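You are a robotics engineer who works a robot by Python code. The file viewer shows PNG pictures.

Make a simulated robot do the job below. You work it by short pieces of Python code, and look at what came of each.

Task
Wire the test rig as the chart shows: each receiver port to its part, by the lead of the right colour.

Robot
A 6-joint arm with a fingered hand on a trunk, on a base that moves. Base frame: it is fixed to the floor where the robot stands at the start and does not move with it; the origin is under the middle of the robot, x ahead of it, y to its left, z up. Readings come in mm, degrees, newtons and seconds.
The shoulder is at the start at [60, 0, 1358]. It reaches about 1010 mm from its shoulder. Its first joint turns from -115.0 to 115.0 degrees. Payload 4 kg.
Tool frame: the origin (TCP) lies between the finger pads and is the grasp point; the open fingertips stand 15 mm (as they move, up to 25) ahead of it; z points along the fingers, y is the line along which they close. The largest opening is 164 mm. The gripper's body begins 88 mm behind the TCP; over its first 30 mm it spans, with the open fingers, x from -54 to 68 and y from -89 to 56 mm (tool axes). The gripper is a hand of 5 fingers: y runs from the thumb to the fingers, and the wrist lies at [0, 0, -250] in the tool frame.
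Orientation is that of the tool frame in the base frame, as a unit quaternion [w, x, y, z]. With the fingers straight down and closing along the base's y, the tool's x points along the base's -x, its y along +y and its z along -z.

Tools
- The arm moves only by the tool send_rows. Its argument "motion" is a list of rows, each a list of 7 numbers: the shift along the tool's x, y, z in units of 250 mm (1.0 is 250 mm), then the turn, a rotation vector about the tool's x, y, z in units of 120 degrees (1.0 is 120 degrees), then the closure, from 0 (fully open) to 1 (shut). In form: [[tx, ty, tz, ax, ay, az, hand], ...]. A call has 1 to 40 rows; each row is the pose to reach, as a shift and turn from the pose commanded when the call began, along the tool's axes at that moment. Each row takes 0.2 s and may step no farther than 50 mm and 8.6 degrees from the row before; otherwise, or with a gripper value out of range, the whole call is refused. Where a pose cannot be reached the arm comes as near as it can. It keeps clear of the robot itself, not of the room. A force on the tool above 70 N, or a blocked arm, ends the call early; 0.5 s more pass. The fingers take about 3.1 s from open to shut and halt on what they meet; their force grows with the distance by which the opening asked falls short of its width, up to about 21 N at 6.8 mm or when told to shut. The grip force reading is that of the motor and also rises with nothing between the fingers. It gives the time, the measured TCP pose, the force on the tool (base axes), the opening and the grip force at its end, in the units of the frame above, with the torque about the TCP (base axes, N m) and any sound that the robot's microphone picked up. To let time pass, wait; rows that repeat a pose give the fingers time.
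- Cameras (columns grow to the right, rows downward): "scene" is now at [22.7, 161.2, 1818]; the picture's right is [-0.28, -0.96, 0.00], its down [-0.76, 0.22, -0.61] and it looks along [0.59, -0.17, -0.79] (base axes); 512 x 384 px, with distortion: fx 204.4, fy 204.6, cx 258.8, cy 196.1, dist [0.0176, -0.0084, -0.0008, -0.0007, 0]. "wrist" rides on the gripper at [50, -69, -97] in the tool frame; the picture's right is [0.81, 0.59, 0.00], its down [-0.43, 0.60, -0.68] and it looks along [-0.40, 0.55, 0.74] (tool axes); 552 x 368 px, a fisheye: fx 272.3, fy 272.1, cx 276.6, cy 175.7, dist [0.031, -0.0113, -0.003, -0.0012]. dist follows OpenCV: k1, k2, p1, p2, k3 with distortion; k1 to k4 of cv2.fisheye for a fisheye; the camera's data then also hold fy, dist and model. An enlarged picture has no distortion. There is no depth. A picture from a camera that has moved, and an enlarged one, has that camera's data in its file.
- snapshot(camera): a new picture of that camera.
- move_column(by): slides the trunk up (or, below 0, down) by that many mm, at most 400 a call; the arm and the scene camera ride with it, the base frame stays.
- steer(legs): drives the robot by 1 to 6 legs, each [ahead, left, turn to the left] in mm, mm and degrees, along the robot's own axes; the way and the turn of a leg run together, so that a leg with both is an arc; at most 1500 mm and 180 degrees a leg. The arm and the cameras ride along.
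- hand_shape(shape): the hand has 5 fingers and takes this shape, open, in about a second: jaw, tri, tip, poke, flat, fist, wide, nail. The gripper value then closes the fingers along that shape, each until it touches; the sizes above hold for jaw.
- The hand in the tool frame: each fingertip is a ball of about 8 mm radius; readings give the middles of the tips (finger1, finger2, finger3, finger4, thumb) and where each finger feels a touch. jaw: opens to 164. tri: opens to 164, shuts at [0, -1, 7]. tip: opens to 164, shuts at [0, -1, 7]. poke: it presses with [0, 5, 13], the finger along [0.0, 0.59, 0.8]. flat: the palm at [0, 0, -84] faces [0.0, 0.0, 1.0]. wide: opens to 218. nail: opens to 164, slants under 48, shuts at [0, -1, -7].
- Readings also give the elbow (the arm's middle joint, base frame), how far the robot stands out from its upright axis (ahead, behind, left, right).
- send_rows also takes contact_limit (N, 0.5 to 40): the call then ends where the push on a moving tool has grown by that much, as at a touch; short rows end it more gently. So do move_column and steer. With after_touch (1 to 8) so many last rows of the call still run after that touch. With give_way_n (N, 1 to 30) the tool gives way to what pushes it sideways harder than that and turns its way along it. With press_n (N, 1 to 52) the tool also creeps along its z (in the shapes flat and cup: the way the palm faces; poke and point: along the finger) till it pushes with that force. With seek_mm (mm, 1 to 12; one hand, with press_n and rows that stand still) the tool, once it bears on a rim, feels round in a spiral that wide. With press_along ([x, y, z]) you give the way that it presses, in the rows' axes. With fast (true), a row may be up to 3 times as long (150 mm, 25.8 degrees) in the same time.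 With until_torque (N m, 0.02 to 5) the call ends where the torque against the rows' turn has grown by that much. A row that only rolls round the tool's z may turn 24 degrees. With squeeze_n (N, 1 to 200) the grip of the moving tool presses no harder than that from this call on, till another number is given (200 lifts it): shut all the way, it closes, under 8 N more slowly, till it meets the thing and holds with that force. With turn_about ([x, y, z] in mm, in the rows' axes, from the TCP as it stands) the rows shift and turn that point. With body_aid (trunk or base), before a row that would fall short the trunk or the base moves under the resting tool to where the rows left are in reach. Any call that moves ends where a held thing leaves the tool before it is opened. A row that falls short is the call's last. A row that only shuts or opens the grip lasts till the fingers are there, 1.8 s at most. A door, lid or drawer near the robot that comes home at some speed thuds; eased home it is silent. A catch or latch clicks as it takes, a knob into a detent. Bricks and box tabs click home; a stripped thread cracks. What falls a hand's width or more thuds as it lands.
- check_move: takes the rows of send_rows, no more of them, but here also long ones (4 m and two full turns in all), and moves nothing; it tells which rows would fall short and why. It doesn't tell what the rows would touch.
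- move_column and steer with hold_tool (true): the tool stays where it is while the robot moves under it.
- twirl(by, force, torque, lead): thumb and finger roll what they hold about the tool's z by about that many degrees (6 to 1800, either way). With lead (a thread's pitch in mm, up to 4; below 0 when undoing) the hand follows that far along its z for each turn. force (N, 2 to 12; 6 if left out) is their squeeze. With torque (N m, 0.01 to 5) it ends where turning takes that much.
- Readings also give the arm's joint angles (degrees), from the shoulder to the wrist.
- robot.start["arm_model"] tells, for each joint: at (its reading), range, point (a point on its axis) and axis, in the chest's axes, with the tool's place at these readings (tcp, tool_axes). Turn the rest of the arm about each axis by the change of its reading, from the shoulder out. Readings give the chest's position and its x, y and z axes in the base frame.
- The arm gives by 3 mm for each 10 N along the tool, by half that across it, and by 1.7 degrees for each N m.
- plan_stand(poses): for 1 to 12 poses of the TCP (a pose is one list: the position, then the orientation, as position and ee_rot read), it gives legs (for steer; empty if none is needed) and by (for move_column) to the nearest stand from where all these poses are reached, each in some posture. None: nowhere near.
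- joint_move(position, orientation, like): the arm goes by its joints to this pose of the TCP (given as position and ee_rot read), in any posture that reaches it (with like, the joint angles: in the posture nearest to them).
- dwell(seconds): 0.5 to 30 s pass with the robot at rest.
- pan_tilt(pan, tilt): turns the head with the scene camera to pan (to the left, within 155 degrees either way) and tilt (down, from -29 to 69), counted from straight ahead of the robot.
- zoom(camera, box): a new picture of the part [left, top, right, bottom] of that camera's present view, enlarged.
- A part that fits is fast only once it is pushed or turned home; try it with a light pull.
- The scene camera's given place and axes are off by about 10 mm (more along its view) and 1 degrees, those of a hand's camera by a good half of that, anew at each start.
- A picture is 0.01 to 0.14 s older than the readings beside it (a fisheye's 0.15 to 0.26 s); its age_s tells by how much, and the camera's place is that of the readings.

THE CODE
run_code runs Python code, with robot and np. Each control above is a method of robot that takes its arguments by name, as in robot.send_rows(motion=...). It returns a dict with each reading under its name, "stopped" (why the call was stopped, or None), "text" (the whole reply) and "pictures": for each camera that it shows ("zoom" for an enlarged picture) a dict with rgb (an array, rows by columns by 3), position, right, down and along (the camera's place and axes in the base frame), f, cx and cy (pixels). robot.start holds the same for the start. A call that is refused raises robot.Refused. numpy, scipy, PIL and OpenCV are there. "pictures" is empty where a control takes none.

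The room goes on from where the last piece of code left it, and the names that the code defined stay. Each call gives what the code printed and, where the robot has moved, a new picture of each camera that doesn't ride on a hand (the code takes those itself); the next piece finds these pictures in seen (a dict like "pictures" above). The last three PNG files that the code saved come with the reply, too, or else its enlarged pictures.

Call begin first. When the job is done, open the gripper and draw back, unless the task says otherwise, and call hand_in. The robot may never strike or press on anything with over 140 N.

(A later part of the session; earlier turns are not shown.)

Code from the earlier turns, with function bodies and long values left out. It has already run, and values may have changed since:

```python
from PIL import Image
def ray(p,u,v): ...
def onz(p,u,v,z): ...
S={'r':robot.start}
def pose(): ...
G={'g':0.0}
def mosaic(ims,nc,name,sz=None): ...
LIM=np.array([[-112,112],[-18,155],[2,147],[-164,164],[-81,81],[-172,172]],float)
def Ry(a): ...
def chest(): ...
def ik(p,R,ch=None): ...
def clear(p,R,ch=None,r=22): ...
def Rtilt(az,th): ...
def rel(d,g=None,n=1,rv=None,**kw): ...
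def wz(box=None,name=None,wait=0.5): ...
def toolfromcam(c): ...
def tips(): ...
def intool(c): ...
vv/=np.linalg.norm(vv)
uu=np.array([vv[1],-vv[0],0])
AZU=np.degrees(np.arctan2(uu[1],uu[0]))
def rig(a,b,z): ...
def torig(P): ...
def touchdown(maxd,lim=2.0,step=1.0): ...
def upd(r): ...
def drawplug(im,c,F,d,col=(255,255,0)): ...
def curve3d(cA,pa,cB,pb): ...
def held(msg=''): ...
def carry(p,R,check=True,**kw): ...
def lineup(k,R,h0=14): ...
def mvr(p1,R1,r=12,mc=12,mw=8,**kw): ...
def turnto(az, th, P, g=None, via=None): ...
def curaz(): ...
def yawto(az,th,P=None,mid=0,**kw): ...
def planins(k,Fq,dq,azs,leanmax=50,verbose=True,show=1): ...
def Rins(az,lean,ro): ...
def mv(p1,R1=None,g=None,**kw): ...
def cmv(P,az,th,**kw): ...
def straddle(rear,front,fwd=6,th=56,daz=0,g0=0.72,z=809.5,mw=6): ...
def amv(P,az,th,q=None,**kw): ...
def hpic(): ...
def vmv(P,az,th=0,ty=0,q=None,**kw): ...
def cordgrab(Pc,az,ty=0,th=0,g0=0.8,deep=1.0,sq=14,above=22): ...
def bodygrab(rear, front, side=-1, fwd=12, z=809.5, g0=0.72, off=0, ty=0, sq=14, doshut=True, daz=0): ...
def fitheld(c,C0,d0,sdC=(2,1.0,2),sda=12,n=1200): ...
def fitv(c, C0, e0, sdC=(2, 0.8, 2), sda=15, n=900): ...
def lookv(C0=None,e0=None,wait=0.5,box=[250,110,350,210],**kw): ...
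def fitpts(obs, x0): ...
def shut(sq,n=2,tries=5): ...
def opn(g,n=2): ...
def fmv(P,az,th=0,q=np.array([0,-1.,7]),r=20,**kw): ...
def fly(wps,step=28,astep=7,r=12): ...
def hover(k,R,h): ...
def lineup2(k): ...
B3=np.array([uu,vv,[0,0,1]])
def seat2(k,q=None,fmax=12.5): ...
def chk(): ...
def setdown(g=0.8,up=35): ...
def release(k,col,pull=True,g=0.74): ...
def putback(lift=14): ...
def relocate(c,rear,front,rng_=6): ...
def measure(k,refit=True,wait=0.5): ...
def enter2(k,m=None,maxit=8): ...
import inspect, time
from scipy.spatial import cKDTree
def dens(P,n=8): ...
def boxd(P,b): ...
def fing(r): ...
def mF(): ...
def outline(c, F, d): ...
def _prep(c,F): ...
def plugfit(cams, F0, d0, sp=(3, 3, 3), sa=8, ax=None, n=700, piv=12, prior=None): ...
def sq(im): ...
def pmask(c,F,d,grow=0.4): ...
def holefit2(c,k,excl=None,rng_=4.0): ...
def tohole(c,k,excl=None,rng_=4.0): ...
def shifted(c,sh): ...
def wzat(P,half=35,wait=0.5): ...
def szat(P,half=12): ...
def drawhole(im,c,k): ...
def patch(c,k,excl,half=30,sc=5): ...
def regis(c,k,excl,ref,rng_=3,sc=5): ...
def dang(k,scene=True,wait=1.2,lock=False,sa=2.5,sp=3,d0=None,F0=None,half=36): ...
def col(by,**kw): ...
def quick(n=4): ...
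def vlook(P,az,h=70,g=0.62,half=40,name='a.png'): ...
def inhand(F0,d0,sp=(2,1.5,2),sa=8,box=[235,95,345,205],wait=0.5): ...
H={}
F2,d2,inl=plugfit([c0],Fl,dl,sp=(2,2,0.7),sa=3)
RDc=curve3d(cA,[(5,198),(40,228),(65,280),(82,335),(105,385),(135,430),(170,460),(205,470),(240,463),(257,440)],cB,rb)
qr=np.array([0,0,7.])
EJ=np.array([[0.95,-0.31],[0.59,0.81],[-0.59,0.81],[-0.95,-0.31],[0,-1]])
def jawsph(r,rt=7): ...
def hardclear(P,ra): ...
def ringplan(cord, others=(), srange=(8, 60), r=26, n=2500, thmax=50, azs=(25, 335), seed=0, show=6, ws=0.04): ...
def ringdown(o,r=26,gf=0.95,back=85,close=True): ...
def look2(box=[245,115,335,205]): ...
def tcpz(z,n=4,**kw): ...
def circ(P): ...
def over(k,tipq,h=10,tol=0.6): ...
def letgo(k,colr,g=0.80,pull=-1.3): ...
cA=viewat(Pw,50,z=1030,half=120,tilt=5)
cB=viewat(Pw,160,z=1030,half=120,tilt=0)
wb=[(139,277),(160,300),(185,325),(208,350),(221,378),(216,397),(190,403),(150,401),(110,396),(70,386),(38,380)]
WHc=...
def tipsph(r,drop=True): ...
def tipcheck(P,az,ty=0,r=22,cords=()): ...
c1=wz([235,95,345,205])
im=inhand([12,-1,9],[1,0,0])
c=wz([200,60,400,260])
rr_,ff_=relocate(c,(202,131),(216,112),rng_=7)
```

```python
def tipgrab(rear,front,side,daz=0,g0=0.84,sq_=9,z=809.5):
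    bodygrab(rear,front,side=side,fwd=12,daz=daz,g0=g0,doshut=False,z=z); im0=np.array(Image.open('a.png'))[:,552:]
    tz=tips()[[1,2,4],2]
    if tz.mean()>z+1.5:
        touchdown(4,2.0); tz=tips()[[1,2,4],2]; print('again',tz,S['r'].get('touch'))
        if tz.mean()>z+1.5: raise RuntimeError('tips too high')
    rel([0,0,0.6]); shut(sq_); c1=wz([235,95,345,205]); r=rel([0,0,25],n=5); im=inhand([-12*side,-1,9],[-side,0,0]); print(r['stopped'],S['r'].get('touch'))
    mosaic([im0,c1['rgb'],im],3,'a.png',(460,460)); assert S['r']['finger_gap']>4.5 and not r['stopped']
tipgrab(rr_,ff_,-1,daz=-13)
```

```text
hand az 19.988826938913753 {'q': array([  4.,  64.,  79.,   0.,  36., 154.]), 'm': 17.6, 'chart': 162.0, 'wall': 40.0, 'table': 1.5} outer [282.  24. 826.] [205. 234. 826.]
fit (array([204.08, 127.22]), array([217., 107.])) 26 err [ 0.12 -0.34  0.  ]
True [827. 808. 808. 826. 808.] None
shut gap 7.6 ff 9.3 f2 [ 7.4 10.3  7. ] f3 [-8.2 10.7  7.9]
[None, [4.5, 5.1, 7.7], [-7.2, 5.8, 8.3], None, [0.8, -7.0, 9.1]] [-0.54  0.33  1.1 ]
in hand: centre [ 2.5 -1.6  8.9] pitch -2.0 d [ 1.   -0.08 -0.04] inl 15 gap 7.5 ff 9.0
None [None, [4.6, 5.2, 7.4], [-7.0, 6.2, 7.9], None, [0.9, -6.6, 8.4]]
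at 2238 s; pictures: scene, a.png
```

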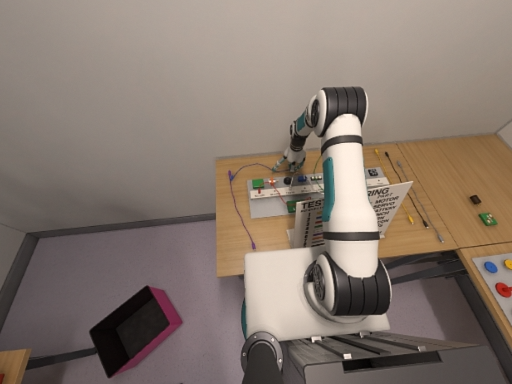

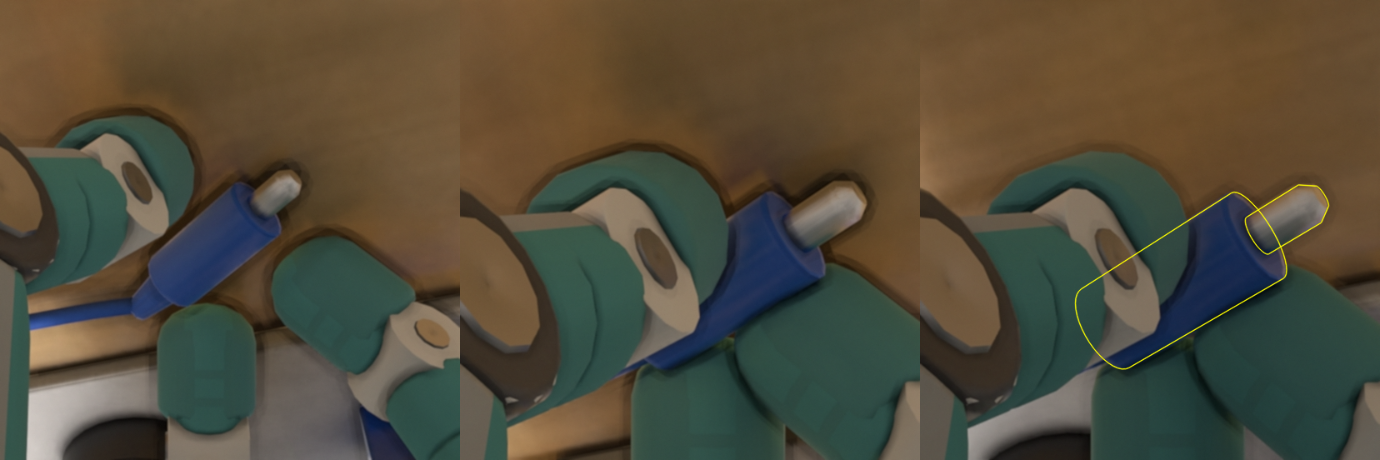

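```python
qh=H['F']-12*H['d']; print(qh)
vmv(rig(222,150,900),20,0,0,qh,step=15); vmv(rig(222,260,945),20,0,0,qh,step=20,astep=5) if False else None
vmv(rig(222,200,945),40,0,0,qh,step=20,astep=6)
for az,b in ((110,240),(180,280),(250,320),(320,360),(345,400)): vmv(rig(215,b,945),az,0,0,qh,step=20,astep=8)
held(); vmv(rig(185,425,900),345,0,0,qh,step=12); vmv(rig(165,372,862),345,0,8,qh,step=8,astep=3); vmv(rig(158,330,848),345,0,8,qh,step=8); held()
c=wz([190,40,410,260]); cs=szat(rig(170,350,830),28); mosaic([c['rgb'],sq(cs['rgb'])],2,'a.png'); print(torig(tips()).round(0))
```

```text
[ 2.51 -1.6   8.87]
 gap 7.4 ff 9.3 f2 [ 5.6 10.2  8.1] f3 [-7.4 10.2  6.3]
 gap 7.4 ff 9.2 f2 [6.1 8.9 7.2] f3 [-7.9 11.4  6.7]
[[161. 240. 863.]
 [147. 329. 849.]
 [148. 343. 847.]
 [209. 410. 837.]
 [168. 329. 849.]]
at 2257 s; pictures: scene, b.png, a.png
```

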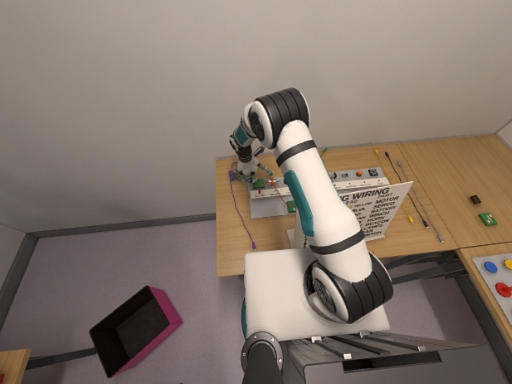

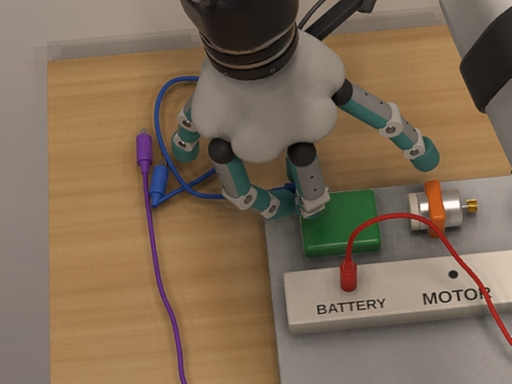

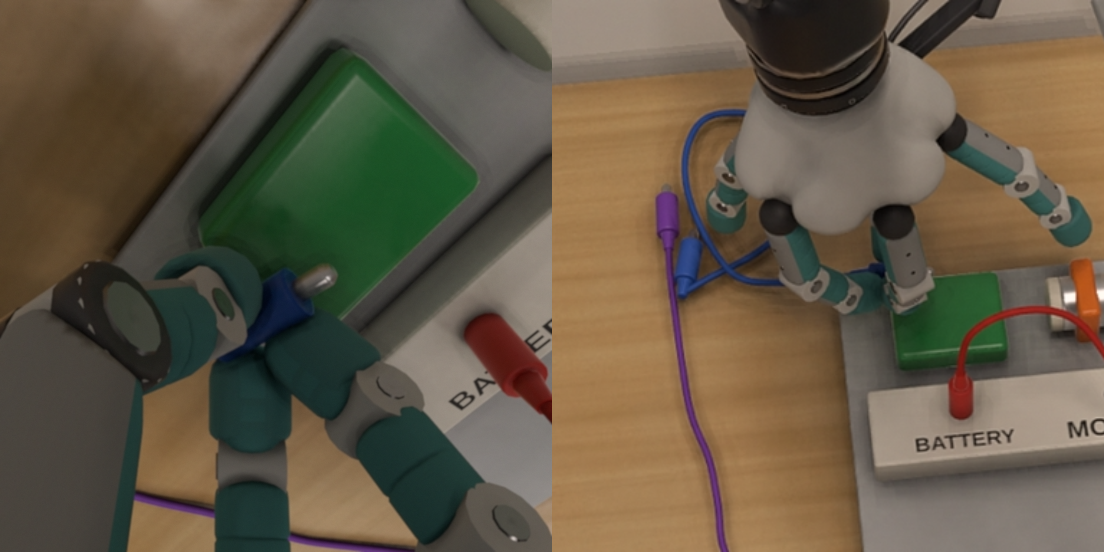

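```python
for uv in ((349,55),(473,181),(204,229),(335,318)): print(torig(onz(c,*uv,824.5)))
p,R=toolfromcam(c); print(torig(p+R@qh),B3@(R@H['d']))
tgt=rig(154,320.5,838); e=tgt-(p+R@qh); rel(e,n=4); s=touchdown(10,1.8,0.8); print(s,torig(pose()[0]+pose()[1]@qh),S['r'].get('touch'),torig(tips()).round(0))
c=wz([220,80,380,240],wait=0); p,R=toolfromcam(c); print(torig(p+R@qh)); cs=szat(rig(160,335,830),14); mosaic([c['rgb'],sq(cs['rgb'])],2,'a.png')
```

```text
[172.29 277.77 824.5 ]
[125.85 278.49 824.5 ]
[172.88 327.76 824.5 ]
[125.34 327.8  824.5 ]
[157.73 330.89 847.39] [-0.18 -0.97  0.18]
stopped in row 11: the force on the tool changed by as much as was asked; the commanded pose now lies on the row's line, as far along as the tool got [153.9  319.65 830.79] [None, [4.6, 4.9, 7.8], [-5.9, 6.6, 8.4], None, [-0.5, -7.4, 7.8]] [[157. 231. 847.]
 [143. 320. 834.]
 [144. 333. 831.]
 [205. 400. 821.]
 [164. 321. 833.]]
[153.46 321.36 831.44]
at 2262 s; pictures: scene, b.png, a.png
```

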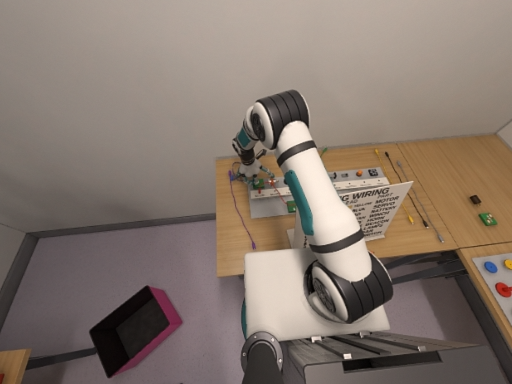

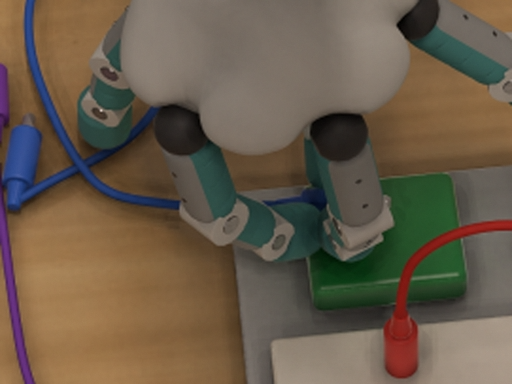

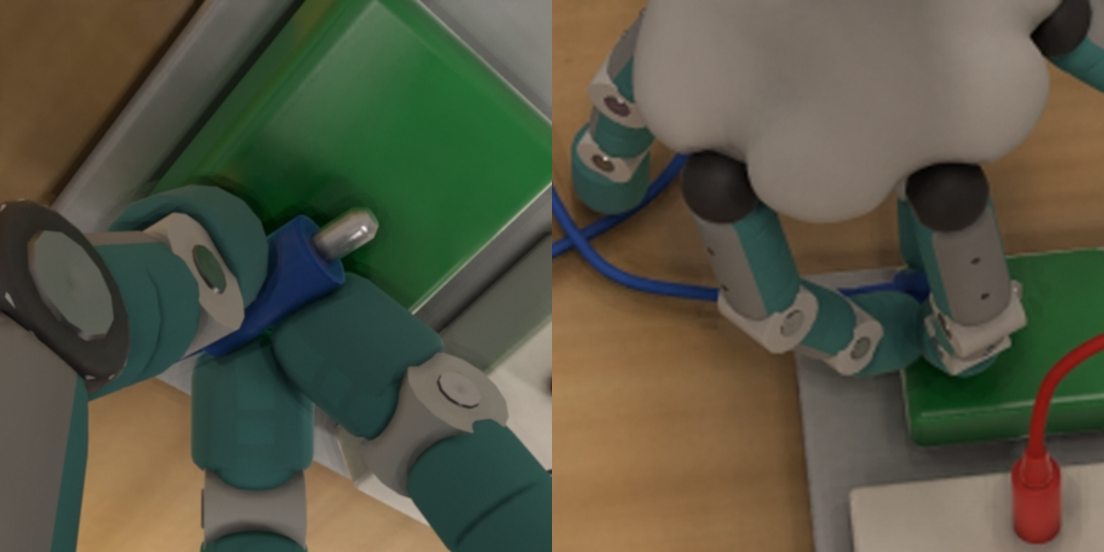

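```python
rel([0,0,1.5]); rel(-vv*4,n=3); touchdown(3,1.5,0.7); rel([0,0,0.4]); opn(0.86,3); c1=wz([220,80,380,240]); opn(0.78); rel([0,0,45],n=8)
c=wz([200,50,400,250]); cs=szat(rig(160,335,830),14); mosaic([c1['rgb'],c['rgb'],sq(cs['rgb'])],3,'a.png')
```

```text
at 2271 s; pictures: scene, b.png, a.png
```

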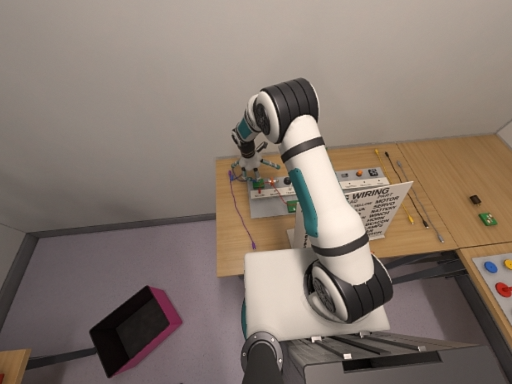

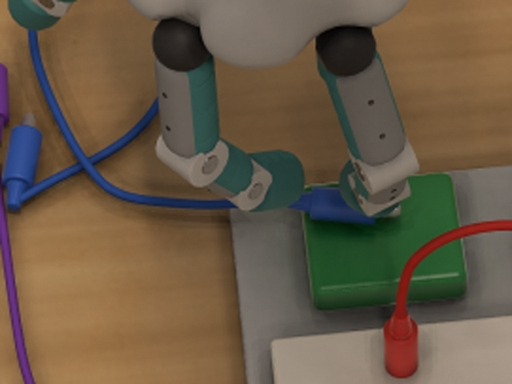

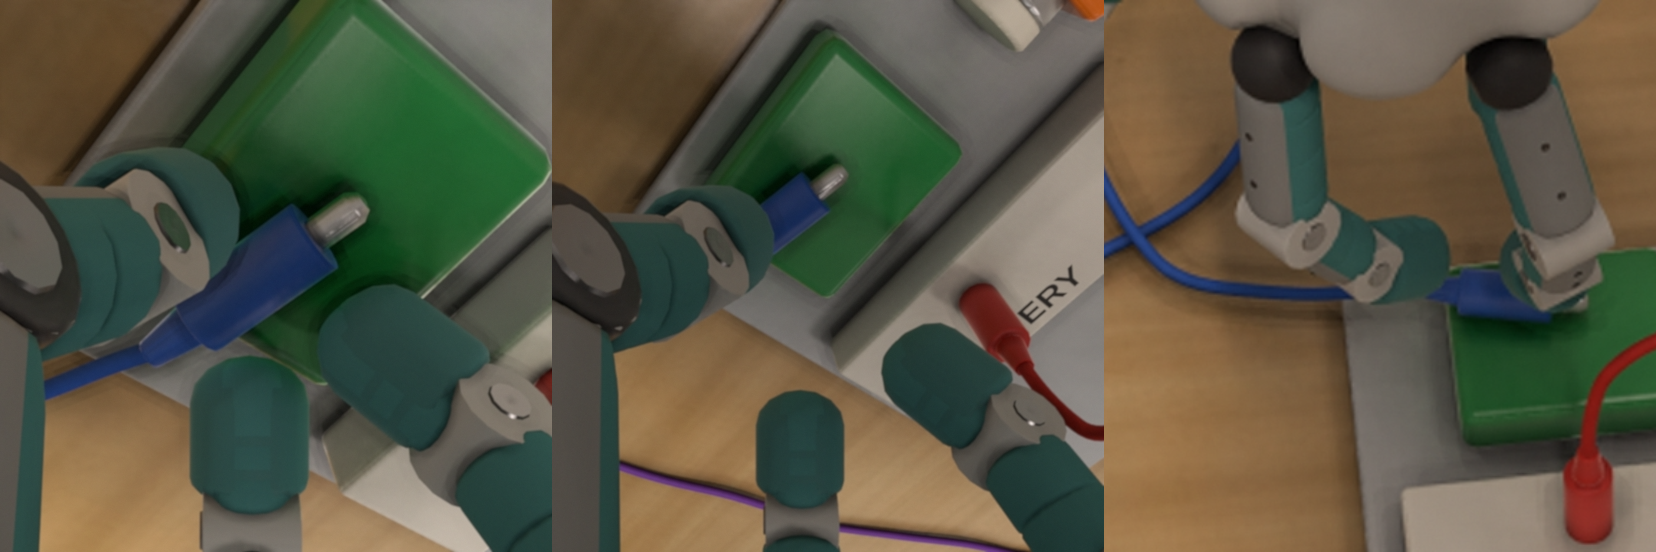

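```python
Fe,de,inl=plugfit([c,cs],rig(152,305,831),B3.T@np.array([-0.18,-0.98,0]),sp=(3,3,1.5),sa=5); print(torig(Fe),torig(Fe-33*de),B3@de,inl)
rel([0,0,70]+uu*25,n=5); upd(robot.hand_shape(shape='jaw')); G['g']=0.0; opn(0.6)
def q23(r): return np.array([0,0.81*r,6.7])
def gof(r): return (90-r)/83
dr=B3@de; aze=np.degrees(np.arctan2(dr[1],dr[0])); Re=Rtilt(AZU+aze,54); NKe=Fe-33*de; Pe=NKe-2.5*de+[0,0,-8]
print(aze,clear(Pe-Re@q23(21),Re,r=21),clear(Pe+[0,0,60]-Re@q23(21),Re,r=21)); h=jawsph(21); print(hardclear(torig((h[:,:3]-q23(21))@Re.T+Pe),h[:,3]))
yawto(aze,0,Pe+[0,0,120]); opn(gof(21)); mv(Pe+[0,0,55]-Re@q23(21),Re)
c=wz([200,60,400,260]); F2,d2,inl=plugfit([c],Fe,de,sp=(2.5,2.5,0.6),sa=4); print(torig(F2-33*d2),B3@d2,inl)
Image.fromarray(drawplug(c['rgb'].copy(),c,F2,d2)).save('a.png'); cs=szat(Pe+[0,0,30],24)
```

```text
[150.78 307.53 829.25] [157.8  339.71 831.19] [-0.21 -0.98 -0.06] 24
-102.31207763396547 {'q': array([-33.,  90.,  38., -36.,  94., -35.]), 'm': -13.2, 'chart': 96.0, 'wall': 106.0, 'table': 15.2} {'q': array([-33.,  80.,  48., -36.,  94., -35.]), 'm': -12.8, 'chart': 130.0, 'wall': 106.0, 'table': 75.2}
-1.3128461474593731
Traceback (most recent call last):
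  File "code332", line 8, in <module>
    yawto(aze,0,Pe+[0,0,120]); opn(gof(21)); mv(Pe+[0,0,55]-Re@q23(21),Re)
                                             ~~^^^^^^^^^^^^^^^^^^^^^^^^^^^
  File "code166", line 4, in mv
    r=_mv0(p1,R1,g,**kw); p,R=pose(); e=np.linalg.norm(p-p1); ea=np.degrees(Rot.from_matrix(R.T@R1).magnitude())
  File "code28", line 15, in mv
    if c is None or c['m']<1.5 or c['chart']<mc or c['wall']<mw or c['table']<mt: raise RuntimeError(f'unsafe path {c}')
                                                                                  ^^^^^^^^^^^^^^^^^^^^^^^^^^^^^^^^^^^^^^
RuntimeError: unsafe path {'m': -12.7, 'chart': 128.0, 'wall': 106.0, 'table': 70.2}
at 2282 s; pictures: scene
```

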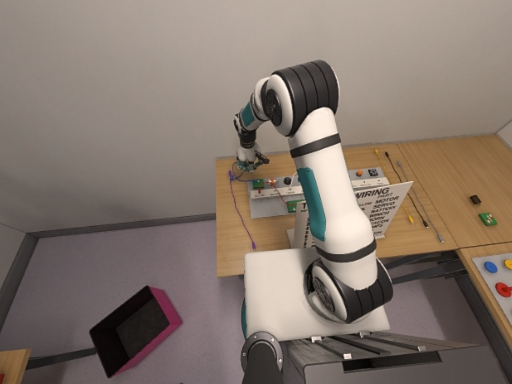

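```python
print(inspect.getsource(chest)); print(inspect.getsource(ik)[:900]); ch=chest(); print(ch)
def chs(da=0,db=0,dz=0):
    ch=chest(); return (ch[0]+uu*da+vv*db+[0,0,dz],)+tuple(ch[1:])
for db in (0,120,240,330):
    for dz in (0,120):
        print(db,dz,[(th,(lambda c:(c['m'],c['chart']) if c else None)(clear(Pe-Rtilt(AZU+aze,th)@q23(21),Rtilt(AZU+aze,th),chs(0,db,dz),21))) for th in (45,54)])
```

```text
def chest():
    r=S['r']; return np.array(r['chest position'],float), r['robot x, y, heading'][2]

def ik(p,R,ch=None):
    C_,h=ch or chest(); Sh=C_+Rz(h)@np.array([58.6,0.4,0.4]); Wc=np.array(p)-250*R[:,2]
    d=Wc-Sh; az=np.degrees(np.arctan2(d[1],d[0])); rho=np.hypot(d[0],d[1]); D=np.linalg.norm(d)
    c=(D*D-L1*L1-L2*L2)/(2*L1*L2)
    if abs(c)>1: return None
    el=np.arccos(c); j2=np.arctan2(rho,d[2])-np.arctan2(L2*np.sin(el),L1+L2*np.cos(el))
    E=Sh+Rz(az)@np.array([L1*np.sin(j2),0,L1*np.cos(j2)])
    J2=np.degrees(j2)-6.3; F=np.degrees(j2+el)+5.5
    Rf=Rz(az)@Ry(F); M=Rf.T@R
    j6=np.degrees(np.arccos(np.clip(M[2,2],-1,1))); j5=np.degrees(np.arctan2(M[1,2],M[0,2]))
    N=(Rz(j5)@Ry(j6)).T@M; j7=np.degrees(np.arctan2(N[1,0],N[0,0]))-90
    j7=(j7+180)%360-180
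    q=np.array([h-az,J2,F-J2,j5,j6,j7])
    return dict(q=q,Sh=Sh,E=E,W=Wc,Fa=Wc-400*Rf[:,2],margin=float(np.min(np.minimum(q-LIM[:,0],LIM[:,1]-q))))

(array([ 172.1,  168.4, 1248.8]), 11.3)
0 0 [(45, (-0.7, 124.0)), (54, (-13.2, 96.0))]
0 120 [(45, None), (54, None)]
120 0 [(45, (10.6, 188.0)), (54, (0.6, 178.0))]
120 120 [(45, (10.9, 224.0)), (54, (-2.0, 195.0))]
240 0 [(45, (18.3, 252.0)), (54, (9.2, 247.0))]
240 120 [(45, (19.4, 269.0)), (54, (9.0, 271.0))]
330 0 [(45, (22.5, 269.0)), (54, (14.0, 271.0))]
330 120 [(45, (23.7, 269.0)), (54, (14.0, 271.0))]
at 2282 s; pictures: none, as the robot has not moved
```

```python
for dz in (-120,-60,0):
    for az in (-95,-88,-80):
        print(dz,az,[(th,(lambda c:(c['m'],c['chart']) if c else None)(clear(Pe-Rtilt(AZU+az,th)@q23(21),Rtilt(AZU+az,th),chs(0,0,dz),21))) for th in (46,50,54)])
print(LIM)
```

```text
-120 -95 [(46, (-0.5, 90.0)), (50, (-4.5, 85.0)), (54, (-8.5, 80.0))]
-120 -88 [(46, (4.4, 99.0)), (50, (0.6, 95.0)), (54, (-3.1, 91.0))]
-120 -80 [(46, (9.9, 108.0)), (50, (6.4, 105.0)), (54, (2.9, 102.0))]
-60 -95 [(46, (2.0, 113.0)), (50, (-2.4, 106.0)), (54, (-6.8, 99.0))]
-60 -88 [(46, (6.9, 122.0)), (50, (2.8, 117.0)), (54, (-1.2, 112.0))]
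-60 -80 [(46, (12.4, 132.0)), (50, (8.6, 128.0)), (54, (4.8, 124.0))]
0 -95 [(46, (3.4, 135.0)), (50, (-1.4, 126.0)), (54, (-6.3, 117.0))]
0 -88 [(46, (8.5, 146.0)), (50, (4.1, 139.0)), (54, (-0.3, 131.0))]
0 -80 [(46, (14.1, 157.0)), (50, (10.1, 152.0)), (54, (6.0, 146.0))]
[[-112.  112.]
 [ -18.  155.]
 [   2.  147.]
 [-164.  164.]
 [ -81.   81.]
 [-172.  172.]]
at 2282 s; pictures: none, as the robot has not moved
```

```python
Re=Rtilt(AZU-86,49); Pe=NKe-1.0*de+[0,0,-8]; print(torig(Pe))
mv(Pe+[0,0,70]-Re@q23(21),Re); mv(Pe+[0,0,32]-Re@q23(21),Re)
c=wz([210,70,390,250]); F2,d2,inl=plugfit([c],Fe,de,sp=(2.5,2.5,0.6),sa=4); print(torig(F2-33*d2),B3@d2,inl)
p,R=toolfromcam(c); print(torig(p+R@q23(21)),torig(tips()).round(0))
cs=szat(Pe+[0,0,20],18); mosaic([drawplug(c['rgb'].copy(),c,F2,d2),sq(cs['rgb'])],2,'a.png')
```

```text
[158.01 340.69 823.25]
[159.41 338.7  830.74] [-0.21 -0.98 -0.03] 14
[157.74 341.5  854.68] [[138. 325. 875.]
 [144. 341. 856.]
 [170. 342. 858.]
 [180. 328. 876.]
 [159. 316. 886.]]
at 2285 s; pictures: scene, b.png, a.png
```

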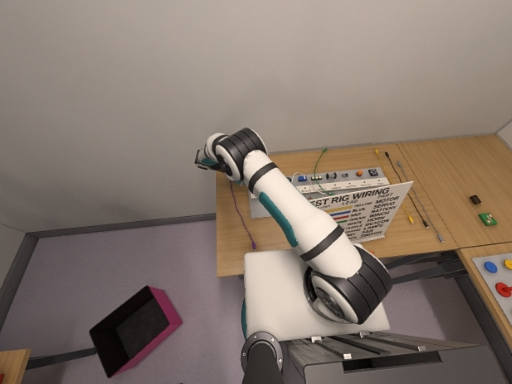

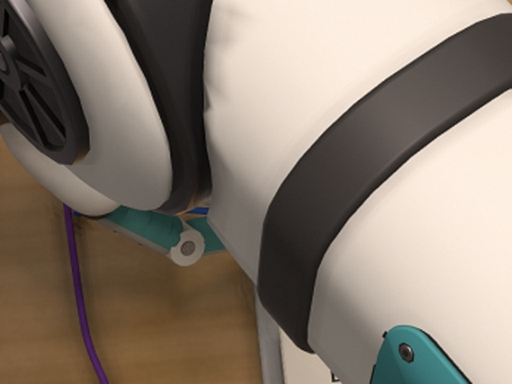

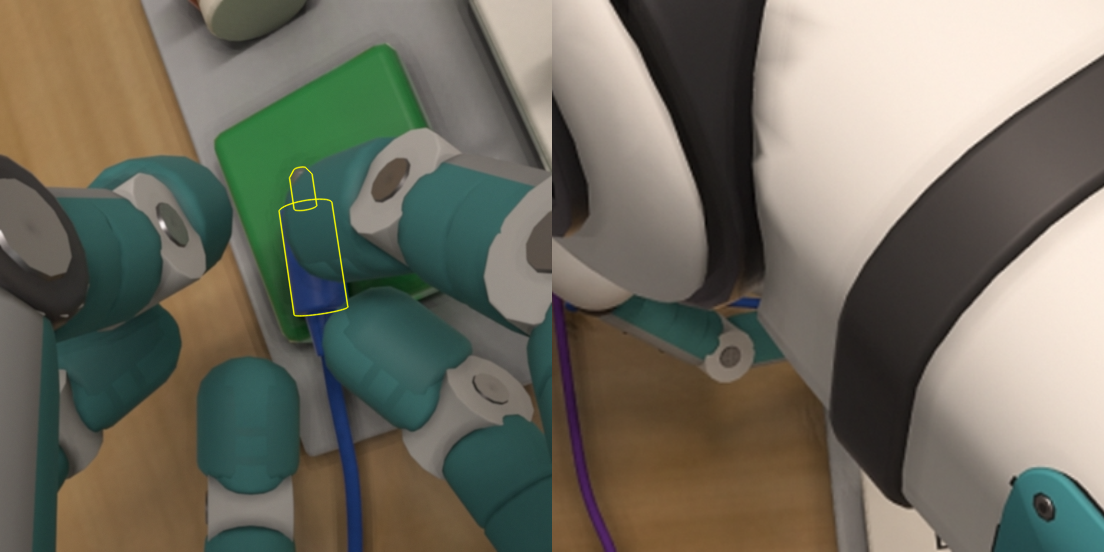

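```python
Pe=(F2-33*d2)-1.0*d2; Pe[2]=823.0; e=Pe-(p+R@q23(21)); rel([e[0],e[1],e[2]+14],n=5); c0=wz([225,100,365,240])
r=rel([0,0,-14],n=7,contact_limit=2.5); print(r['stopped'],mF(),S['r'].get('touch'),torig(tips()).round(0)); c1=wz([225,100,365,240],wait=0)
mosaic([c0['rgb'],c1['rgb']],2,'a.png')
```

```text
stopped in row 7: the force on the tool changed by as much as was asked; the commanded pose now lies on the row's line, as far along as the tool got [-0.45  1.9   1.33] [None, [11.0, 16.9, 15.3], None, None, None] [[138. 323. 846.]
 [145. 339. 828.]
 [171. 341. 829.]
 [181. 326. 847.]
 [160. 314. 857.]]
at 2290 s; pictures: scene, a.png
```

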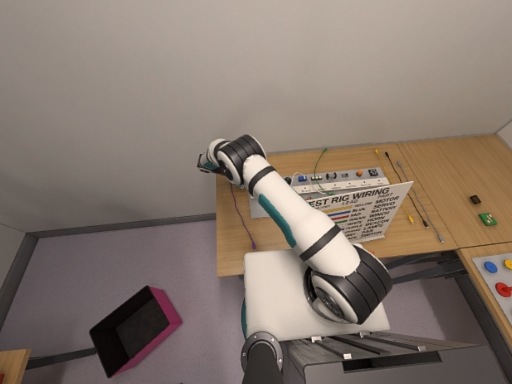

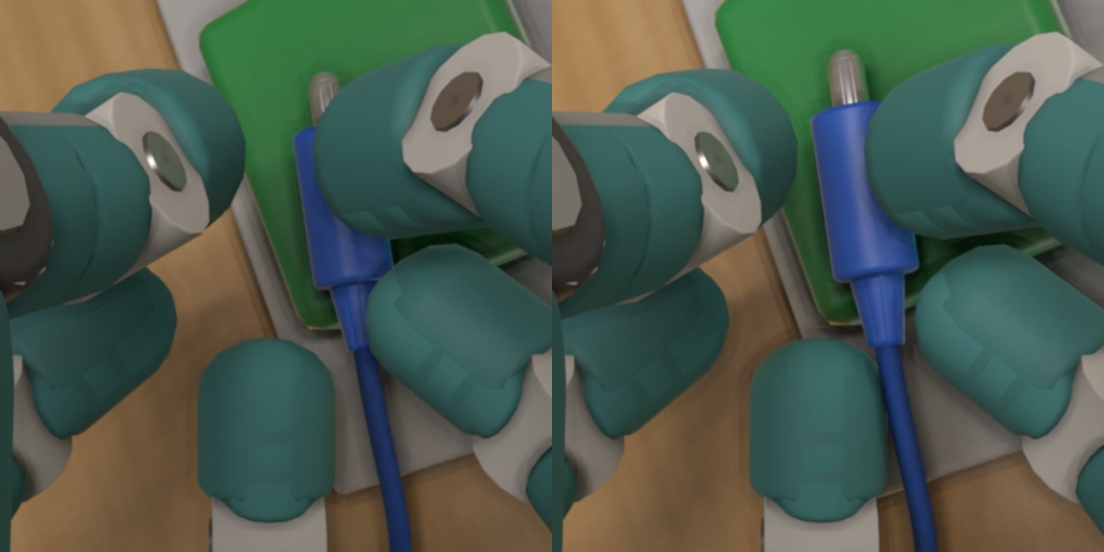

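```python
rel(vv*3.5+uu*0.8,n=2); r=rel([0,0,-5.5],n=4,contact_limit=2.5); print(r['stopped'],mF(),S['r'].get('touch'),torig(tips()).round(0)); c1=wz([225,100,365,240],wait=0)
def ringclose(r1=14.8,n=3):
    R=pose()[1]; r0=90-83*G['g']; rel(R@(q23(r0)-q23(r1)),g=gof(r1),n=n); upd(robot.dwell(seconds=0.5)); print('closed',S['r']['finger_gap'],S['r']['finger_force'],S['r'].get('touch'),mF())
if not r['stopped']:
    ringclose(); c2=wz([225,100,365,240],wait=0); mosaic([c1['rgb'],c2['rgb']],2,'a.png')
```

```text
None [0.05 0.35 0.01] None [[140. 327. 838.]
 [147. 343. 818.]
 [173. 344. 821.]
 [183. 330. 839.]
 [162. 318. 849.]]
closed 14.9 2.2 [None, None, [-5.5, 3.7, 6.3], None, [0.9, -8.4, 8.3]] [0.21 0.7  2.26]
at 2294 s; pictures: scene, a.png
```

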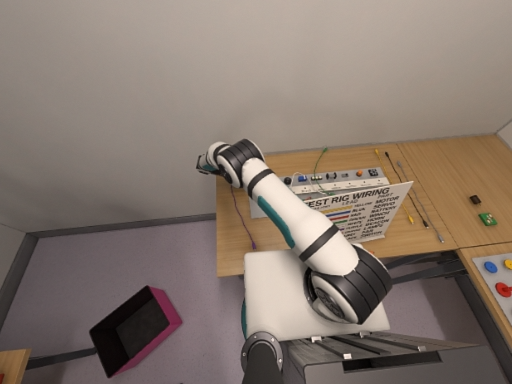

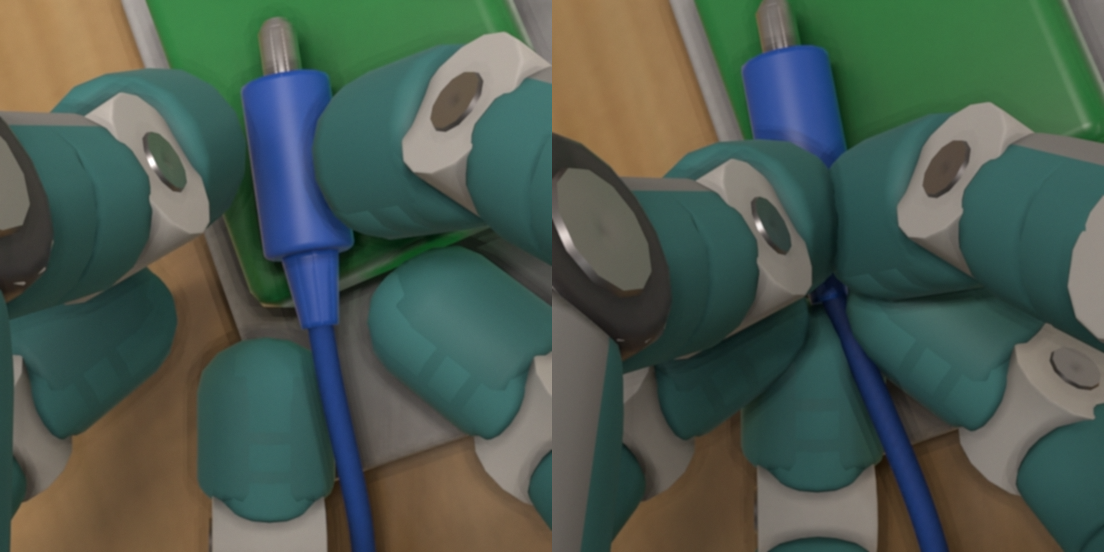

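```python
ims=[]; ims2=[]
def st1(t=''): print(t,S['r']['stopped'],S['r']['finger_gap'],S['r']['finger_force'],S['r'].get('touch'),np.array(S['r']['fingertips'])[[1,4]].tolist())
def look1(box=[235,95,345,205]): ims.append(wz(box)['rgb'])
for dz in (10,15,25):
    r=rel([0,0,dz],n=5); st1(); look1()
P=pose()[0]+pose()[1]@qr; vmv(P+[0,0,15],-86,25,0,qr,astep=4); st1(); look1(); vmv(P+[0,0,20],-86,0,0,qr,astep=4); st1(); look1()
ims.append(sq(szat(pose()[0]+[0,0,-15],12)['rgb'])); mosaic(ims,3,'a.png',(420,420))
```

```text
stopped in row 1: the held thing left the tool; the commanded pose is now the measured one 16.4 0.0 None [[9.3, 12.3, 5.8], [-0.2, -15.9, 5.7]]
 None 15.9 0.1 None [[9.3, 12.3, 5.8], [-0.2, -15.9, 5.7]]
 None 15.9 0.0 None [[10.5, 11.8, 7.0], [-0.2, -15.9, 5.7]]
 None 15.9 0.1 None [[10.5, 11.8, 7.0], [-0.2, -15.9, 5.7]]
 None 15.9 0.1 None [[10.5, 11.8, 7.0], [-0.2, -15.9, 5.7]]
at 2305 s; pictures: scene, b.png, a.png
```

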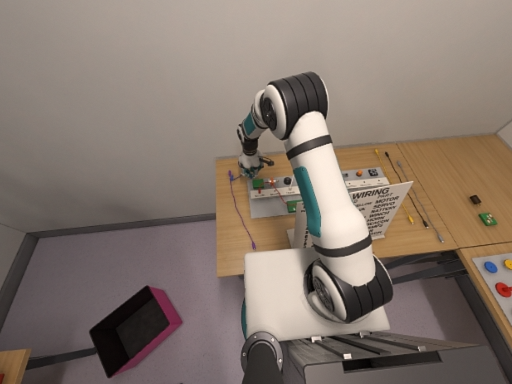

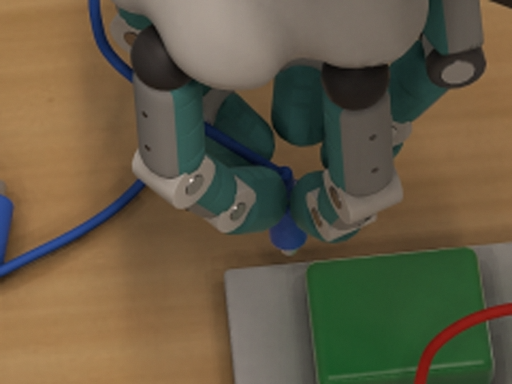

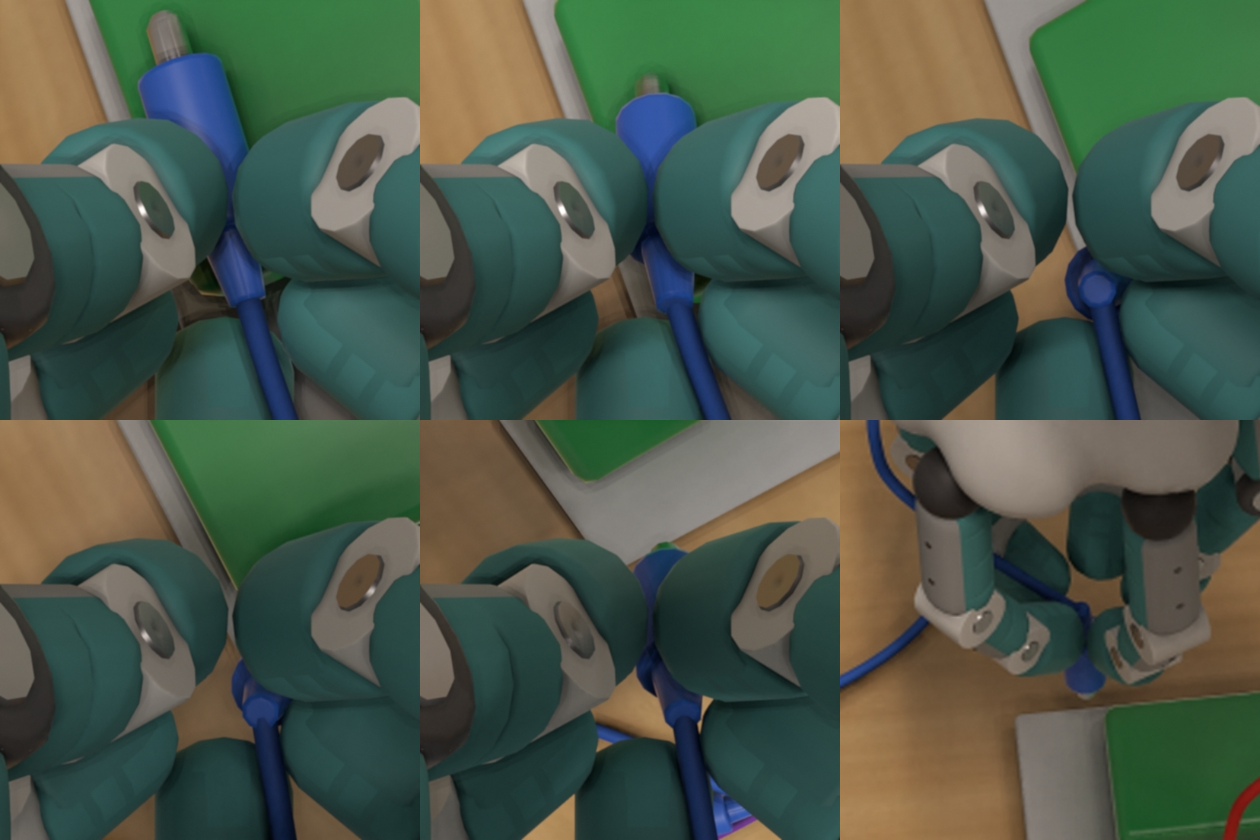

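```python
def standgrip(a,b,zs,az=None,h0=52,sq_=18):
    ims=[]; az=curaz() if az is None else az
    vmv(rig(a,b,max(pose()[0][2]-7,zs+h0+3)),az,0,0,qr,step=12,astep=5); tcpz(zs+h0,5); ims.append(wz([245,115,335,205],wait=1.0)['rgb'])
    tcpz(zs+45,5)
    if G['g']>0.912: opn(0.90)
    ims.append(wz([245,115,335,205])['rgb'])
    r=tcpz(zs+33,10,contact_limit=2.5); print(r['stopped'],round(pose()[0][2]-zs,1),mF(),S['r'].get('touch')); ims.append(wz([245,115,335,205],wait=0)['rgb'])
    if abs(pose()[0][2]-zs-33)>1.2 and not r['stopped']: tcpz(zs+33,2)
    H['tipz']=pose()[0][2]-zs
    if r['stopped'] and pose()[0][2]-zs>35.5: mosaic(ims,len(ims),'a.png',(400,400)); raise RuntimeError('ring stuck')
    shut(sq_); rel([0,0,14],n=4); c=wz([245,115,335,205]); H['c']=c; ims.append(c['rgb']); st1('held'); mosaic(ims,len(ims),'a.png',(400,400))
    assert S['r'].get('touch') and sum(t is not None for t in S['r']['touch'])>=4
standgrip(152,310,825)
```

```text
None 32.7 [-0.09 -0.17 -0.17] None
shut gap 6.2 ff 18.8 f2 [6.  8.8 6.2] f3 [-5.5  8.2  7. ]
[[5.8, -2.9, 7.1], [3.8, 5.2, 7.0], [-2.6, 5.3, 6.4], [-5.3, -1.4, 5.7], [0.1, -5.8, 5.4]] [-0.08  0.12  0.3 ]
held None 6.1 17.3 [[5.5, -2.4, 7.6], [4.6, 4.5, 7.4], [-2.8, 4.9, 6.7], [-6.4, -0.7, 6.1], [0.3, -5.3, 6.5]] [[6.0, 8.8, 6.2], [-0.1, -11.0, 6.1]]
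at 2316 s; pictures: scene, a.png
```

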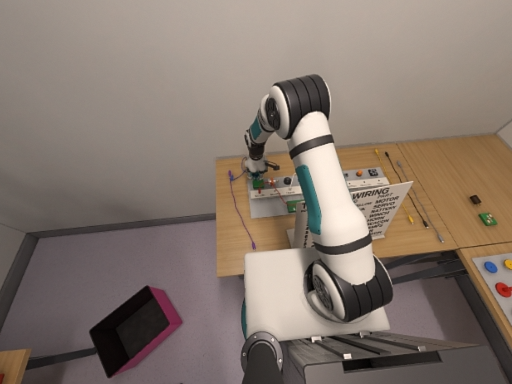

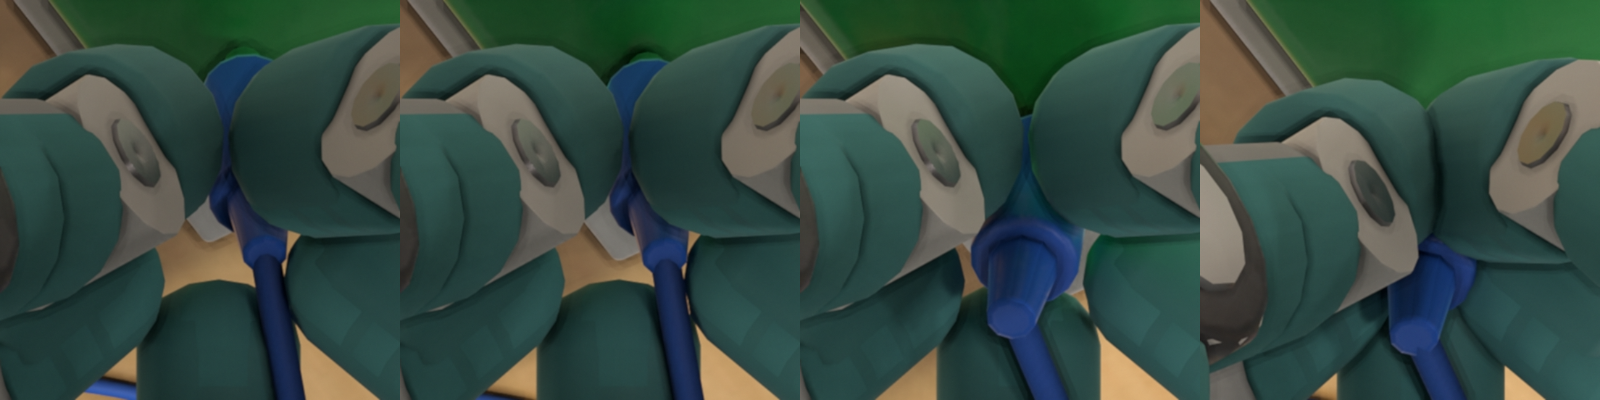

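```python
def axisfrom(u,v,scale=552/400):
    ct=intool(H['c']); zt=H['tipz']; o,r_=ray(ct,u*scale,v*scale); NK=o+r_*((zt-42)-o[2])/r_[2]
    ft=np.array(S['r']['fingertips']); ctr=np.r_[circ(ft)[0],6.7]; d=(ctr-NK)/np.linalg.norm(ctr-NK); tip=NK+42*d
    print('neck',NK.round(1),'ring',ctr.round(1),'tip',tip.round(1),'tilt',np.degrees(np.arccos(d[2])).round(1)); return tip,d
def restand(off,zs):
    R=pose()[1]; tcpz(zs+H['tipz']+0.3,5); opn(0.90); c0=wz([245,115,335,205]); rel(R@np.r_[off[:2],0],n=3); c1=wz([245,115,335,205]); tcpz(zs+33,1); H['tipz']=pose()[0][2]-zs
    shut(18); rel([0,0,14],n=4); c=wz([245,115,335,205]); H['c']=c; st1('held'); mosaic([c0['rgb'],c1['rgb'],c['rgb']],3,'a.png',(400,400))
tipq,dq=axisfrom(213,337); restand(tipq,825)
```

```text
neck [-1.3 -1.1 -9.2] ring [-0.5 -0.4  6.7] tip [ 1.   0.7 32.7] tilt 4.0
shut gap 6.3 ff 12.7 f2 [7.3 9.9 6. ] f3 [-5.4  9.   5.8]
[[5.8, -2.1, 7.0], [4.0, 6.2, 5.6], [-3.0, 5.3, 5.5], [-6.0, -0.2, 6.6], [0.0, -3.9, 7.1]] [ 0.44 -0.31 -0.4 ]
held None 6.3 12.5 [[5.3, -2.5, 6.9], [3.5, 5.5, 5.9], [-3.3, 5.5, 5.4], [-4.6, -1.6, 7.1], [-0.1, -4.9, 6.7]] [[7.3, 9.9, 6.0], [-0.1, -10.4, 5.8]]
at 2324 s; pictures: scene, a.png
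```

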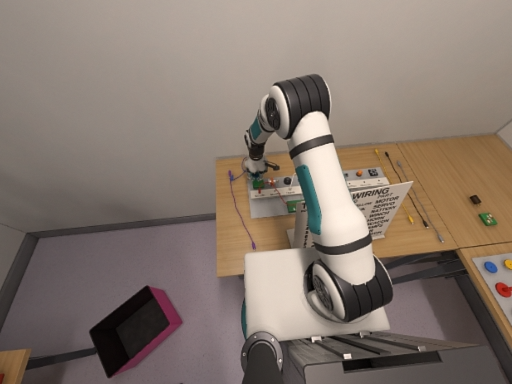

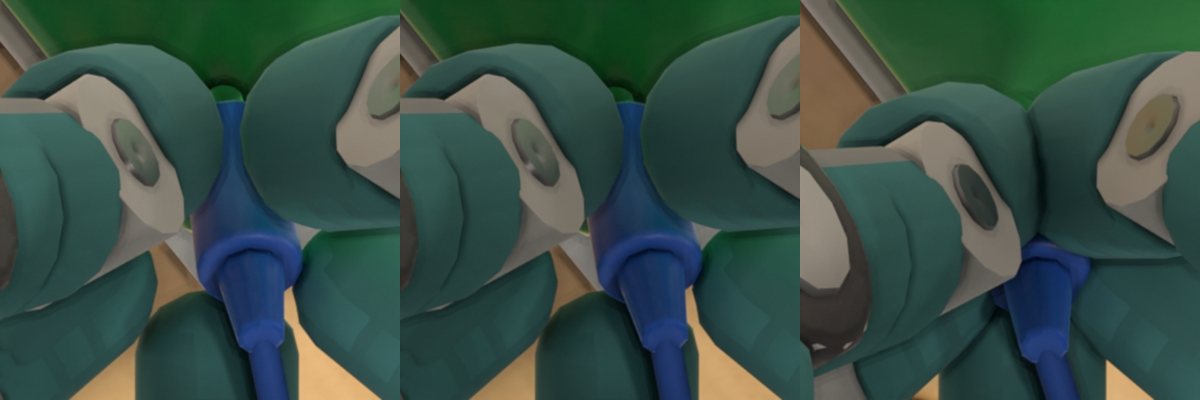

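```python
tipq,dq=axisfrom(248,335); k='SERVO'
vmv(rig(190,305,935),270,0,0,qr,step=15); vmv(rig(225,200,945),255,0,0,qr,step=20); vmv(rig(150,100,950),245,0,0,qr,step=20); vmv(rig(86,88,935),245,0,0,qr,step=15); st1()
vmv(rig(86,88,870),245,0,0,qr,step=10); H['sh']=np.zeros(3); t,ims=over(k,tipq,h=12); st1(); print(mF())
cs=szat(rig(140,190,840),45); mosaic([ims[-1],wz([245,115,335,205],wait=0)['rgb']],2,'a.png')
```

```text
neck [  2.3  -0.1 -10.2] ring [0.8 0.5 6.7] tip [-1.4  1.2 31.6] tilt 5.4
 None 6.3 12.2 [[5.9, -1.9, 6.3], [4.2, 6.6, 5.9], [-2.6, 5.7, 5.4], [-5.0, -0.9, 6.4], [0.0, -4.7, 5.9]] [[7.3, 9.9, 6.0], [-0.1, -10.4, 5.8]]
tip [ 0.2 12.5 19.6] hole 68
tip [-0.4 -0.8 13.3] hole 59
tip [ 0.2  0.2 11.2] hole 55
 None 6.3 12.3 [[5.8, -1.9, 6.7], [3.7, 6.0, 5.4], [-2.7, 5.8, 5.7], [-4.8, -1.0, 6.6], [0.4, -5.7, 5.6]] [[7.3, 9.9, 6.0], [-0.1, -10.4, 5.8]]
[ 0.14  0.27 -0.07]
at 2336 s; pictures: scene, b.png, a.png
```

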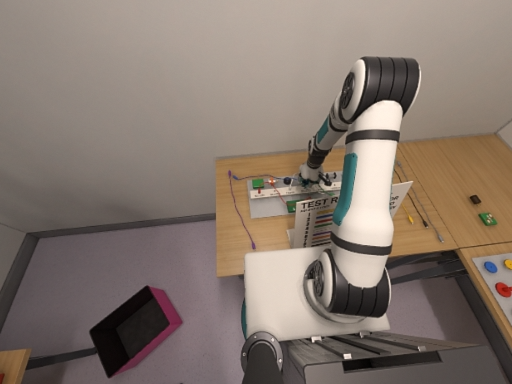

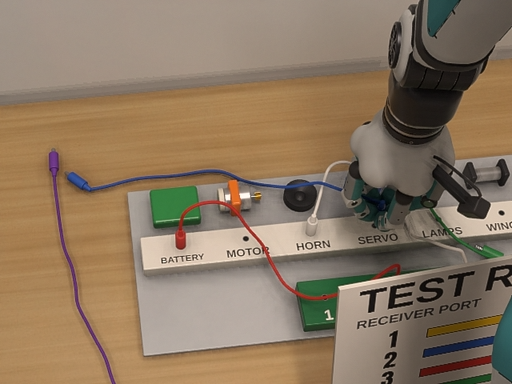

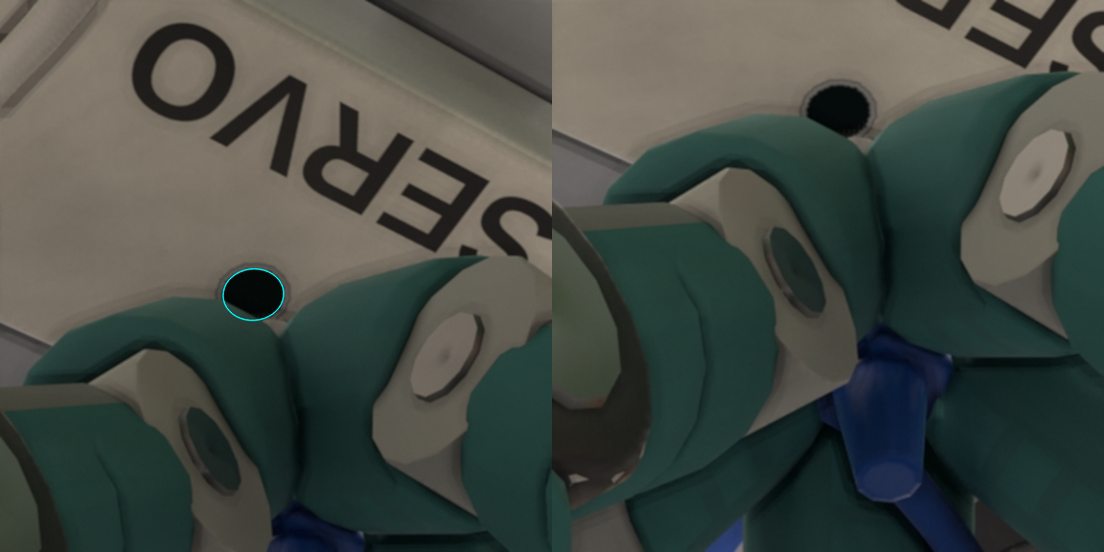

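```python
def pressin(k,tipq,t=None,seek=4,fn=13):
    if t is None: t,_=over(k,tipq,h=12)
    z0=pose()[0][2]-t[2]; rel([-t[0],-t[1],-(t[2]-2.5)],n=5); S['heard']=None
    for i in range(6):
        r=rel([0,0,-1.6],n=2); f=mF()
        if f[2]>2.5: break
    print('touch at depth',round(z0-pose()[0][2],1),f); p0=pose()[0]
    r=upd(robot.send_rows(motion=[[0,0,0,0,0,0,1.0]]*3,press_n=fn,seek_mm=seek)); ok=S['heard'] is not None and 'snap' in S['heard']
    print(r['stopped'],'depth',round(z0-pose()[0][2],1),B3@(pose()[0]-p0),mF(),S['heard'],S['r']['finger_gap'],S['r']['finger_force']); return ok
H['c']=wz([245,115,335,205]); t2,dq=axisfrom(336,478,1); tipq=(tipq+t2)/2
ok=pressin(k,tipq)
if ok: letgo(k,'blue')
else: wz([225,95,355,225],'a.png')
cs=szat(rig(120,150,850),45)
```

```text
neck [  1.    1.1 -10.2] ring [0.4 1.1 6.7] tip [-0.6  1.1 31.8] tilt 2.2
tip [-0.2  0.3 11.1] hole 54
touch at depth 2.1 [1.98 0.72 2.77]
   >> heard: snap
stopped in row 3: it sank and bears again, or is held from two sides; the commanded pose is now the measured one depth 8.9 [ 2.1   0.65 -6.8 ] [1.02 0.69 5.61] heard: snap 5.5 17.8
pull [-0.76  0.6  -6.24] tcp z 850.0 None
open [-0.26 -0.    0.04] None
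None [0.05 0.1  0.31]
[ 0.39 -0.02 -0.27] None
at 2354 s; pictures: scene, a.png, b.png
```

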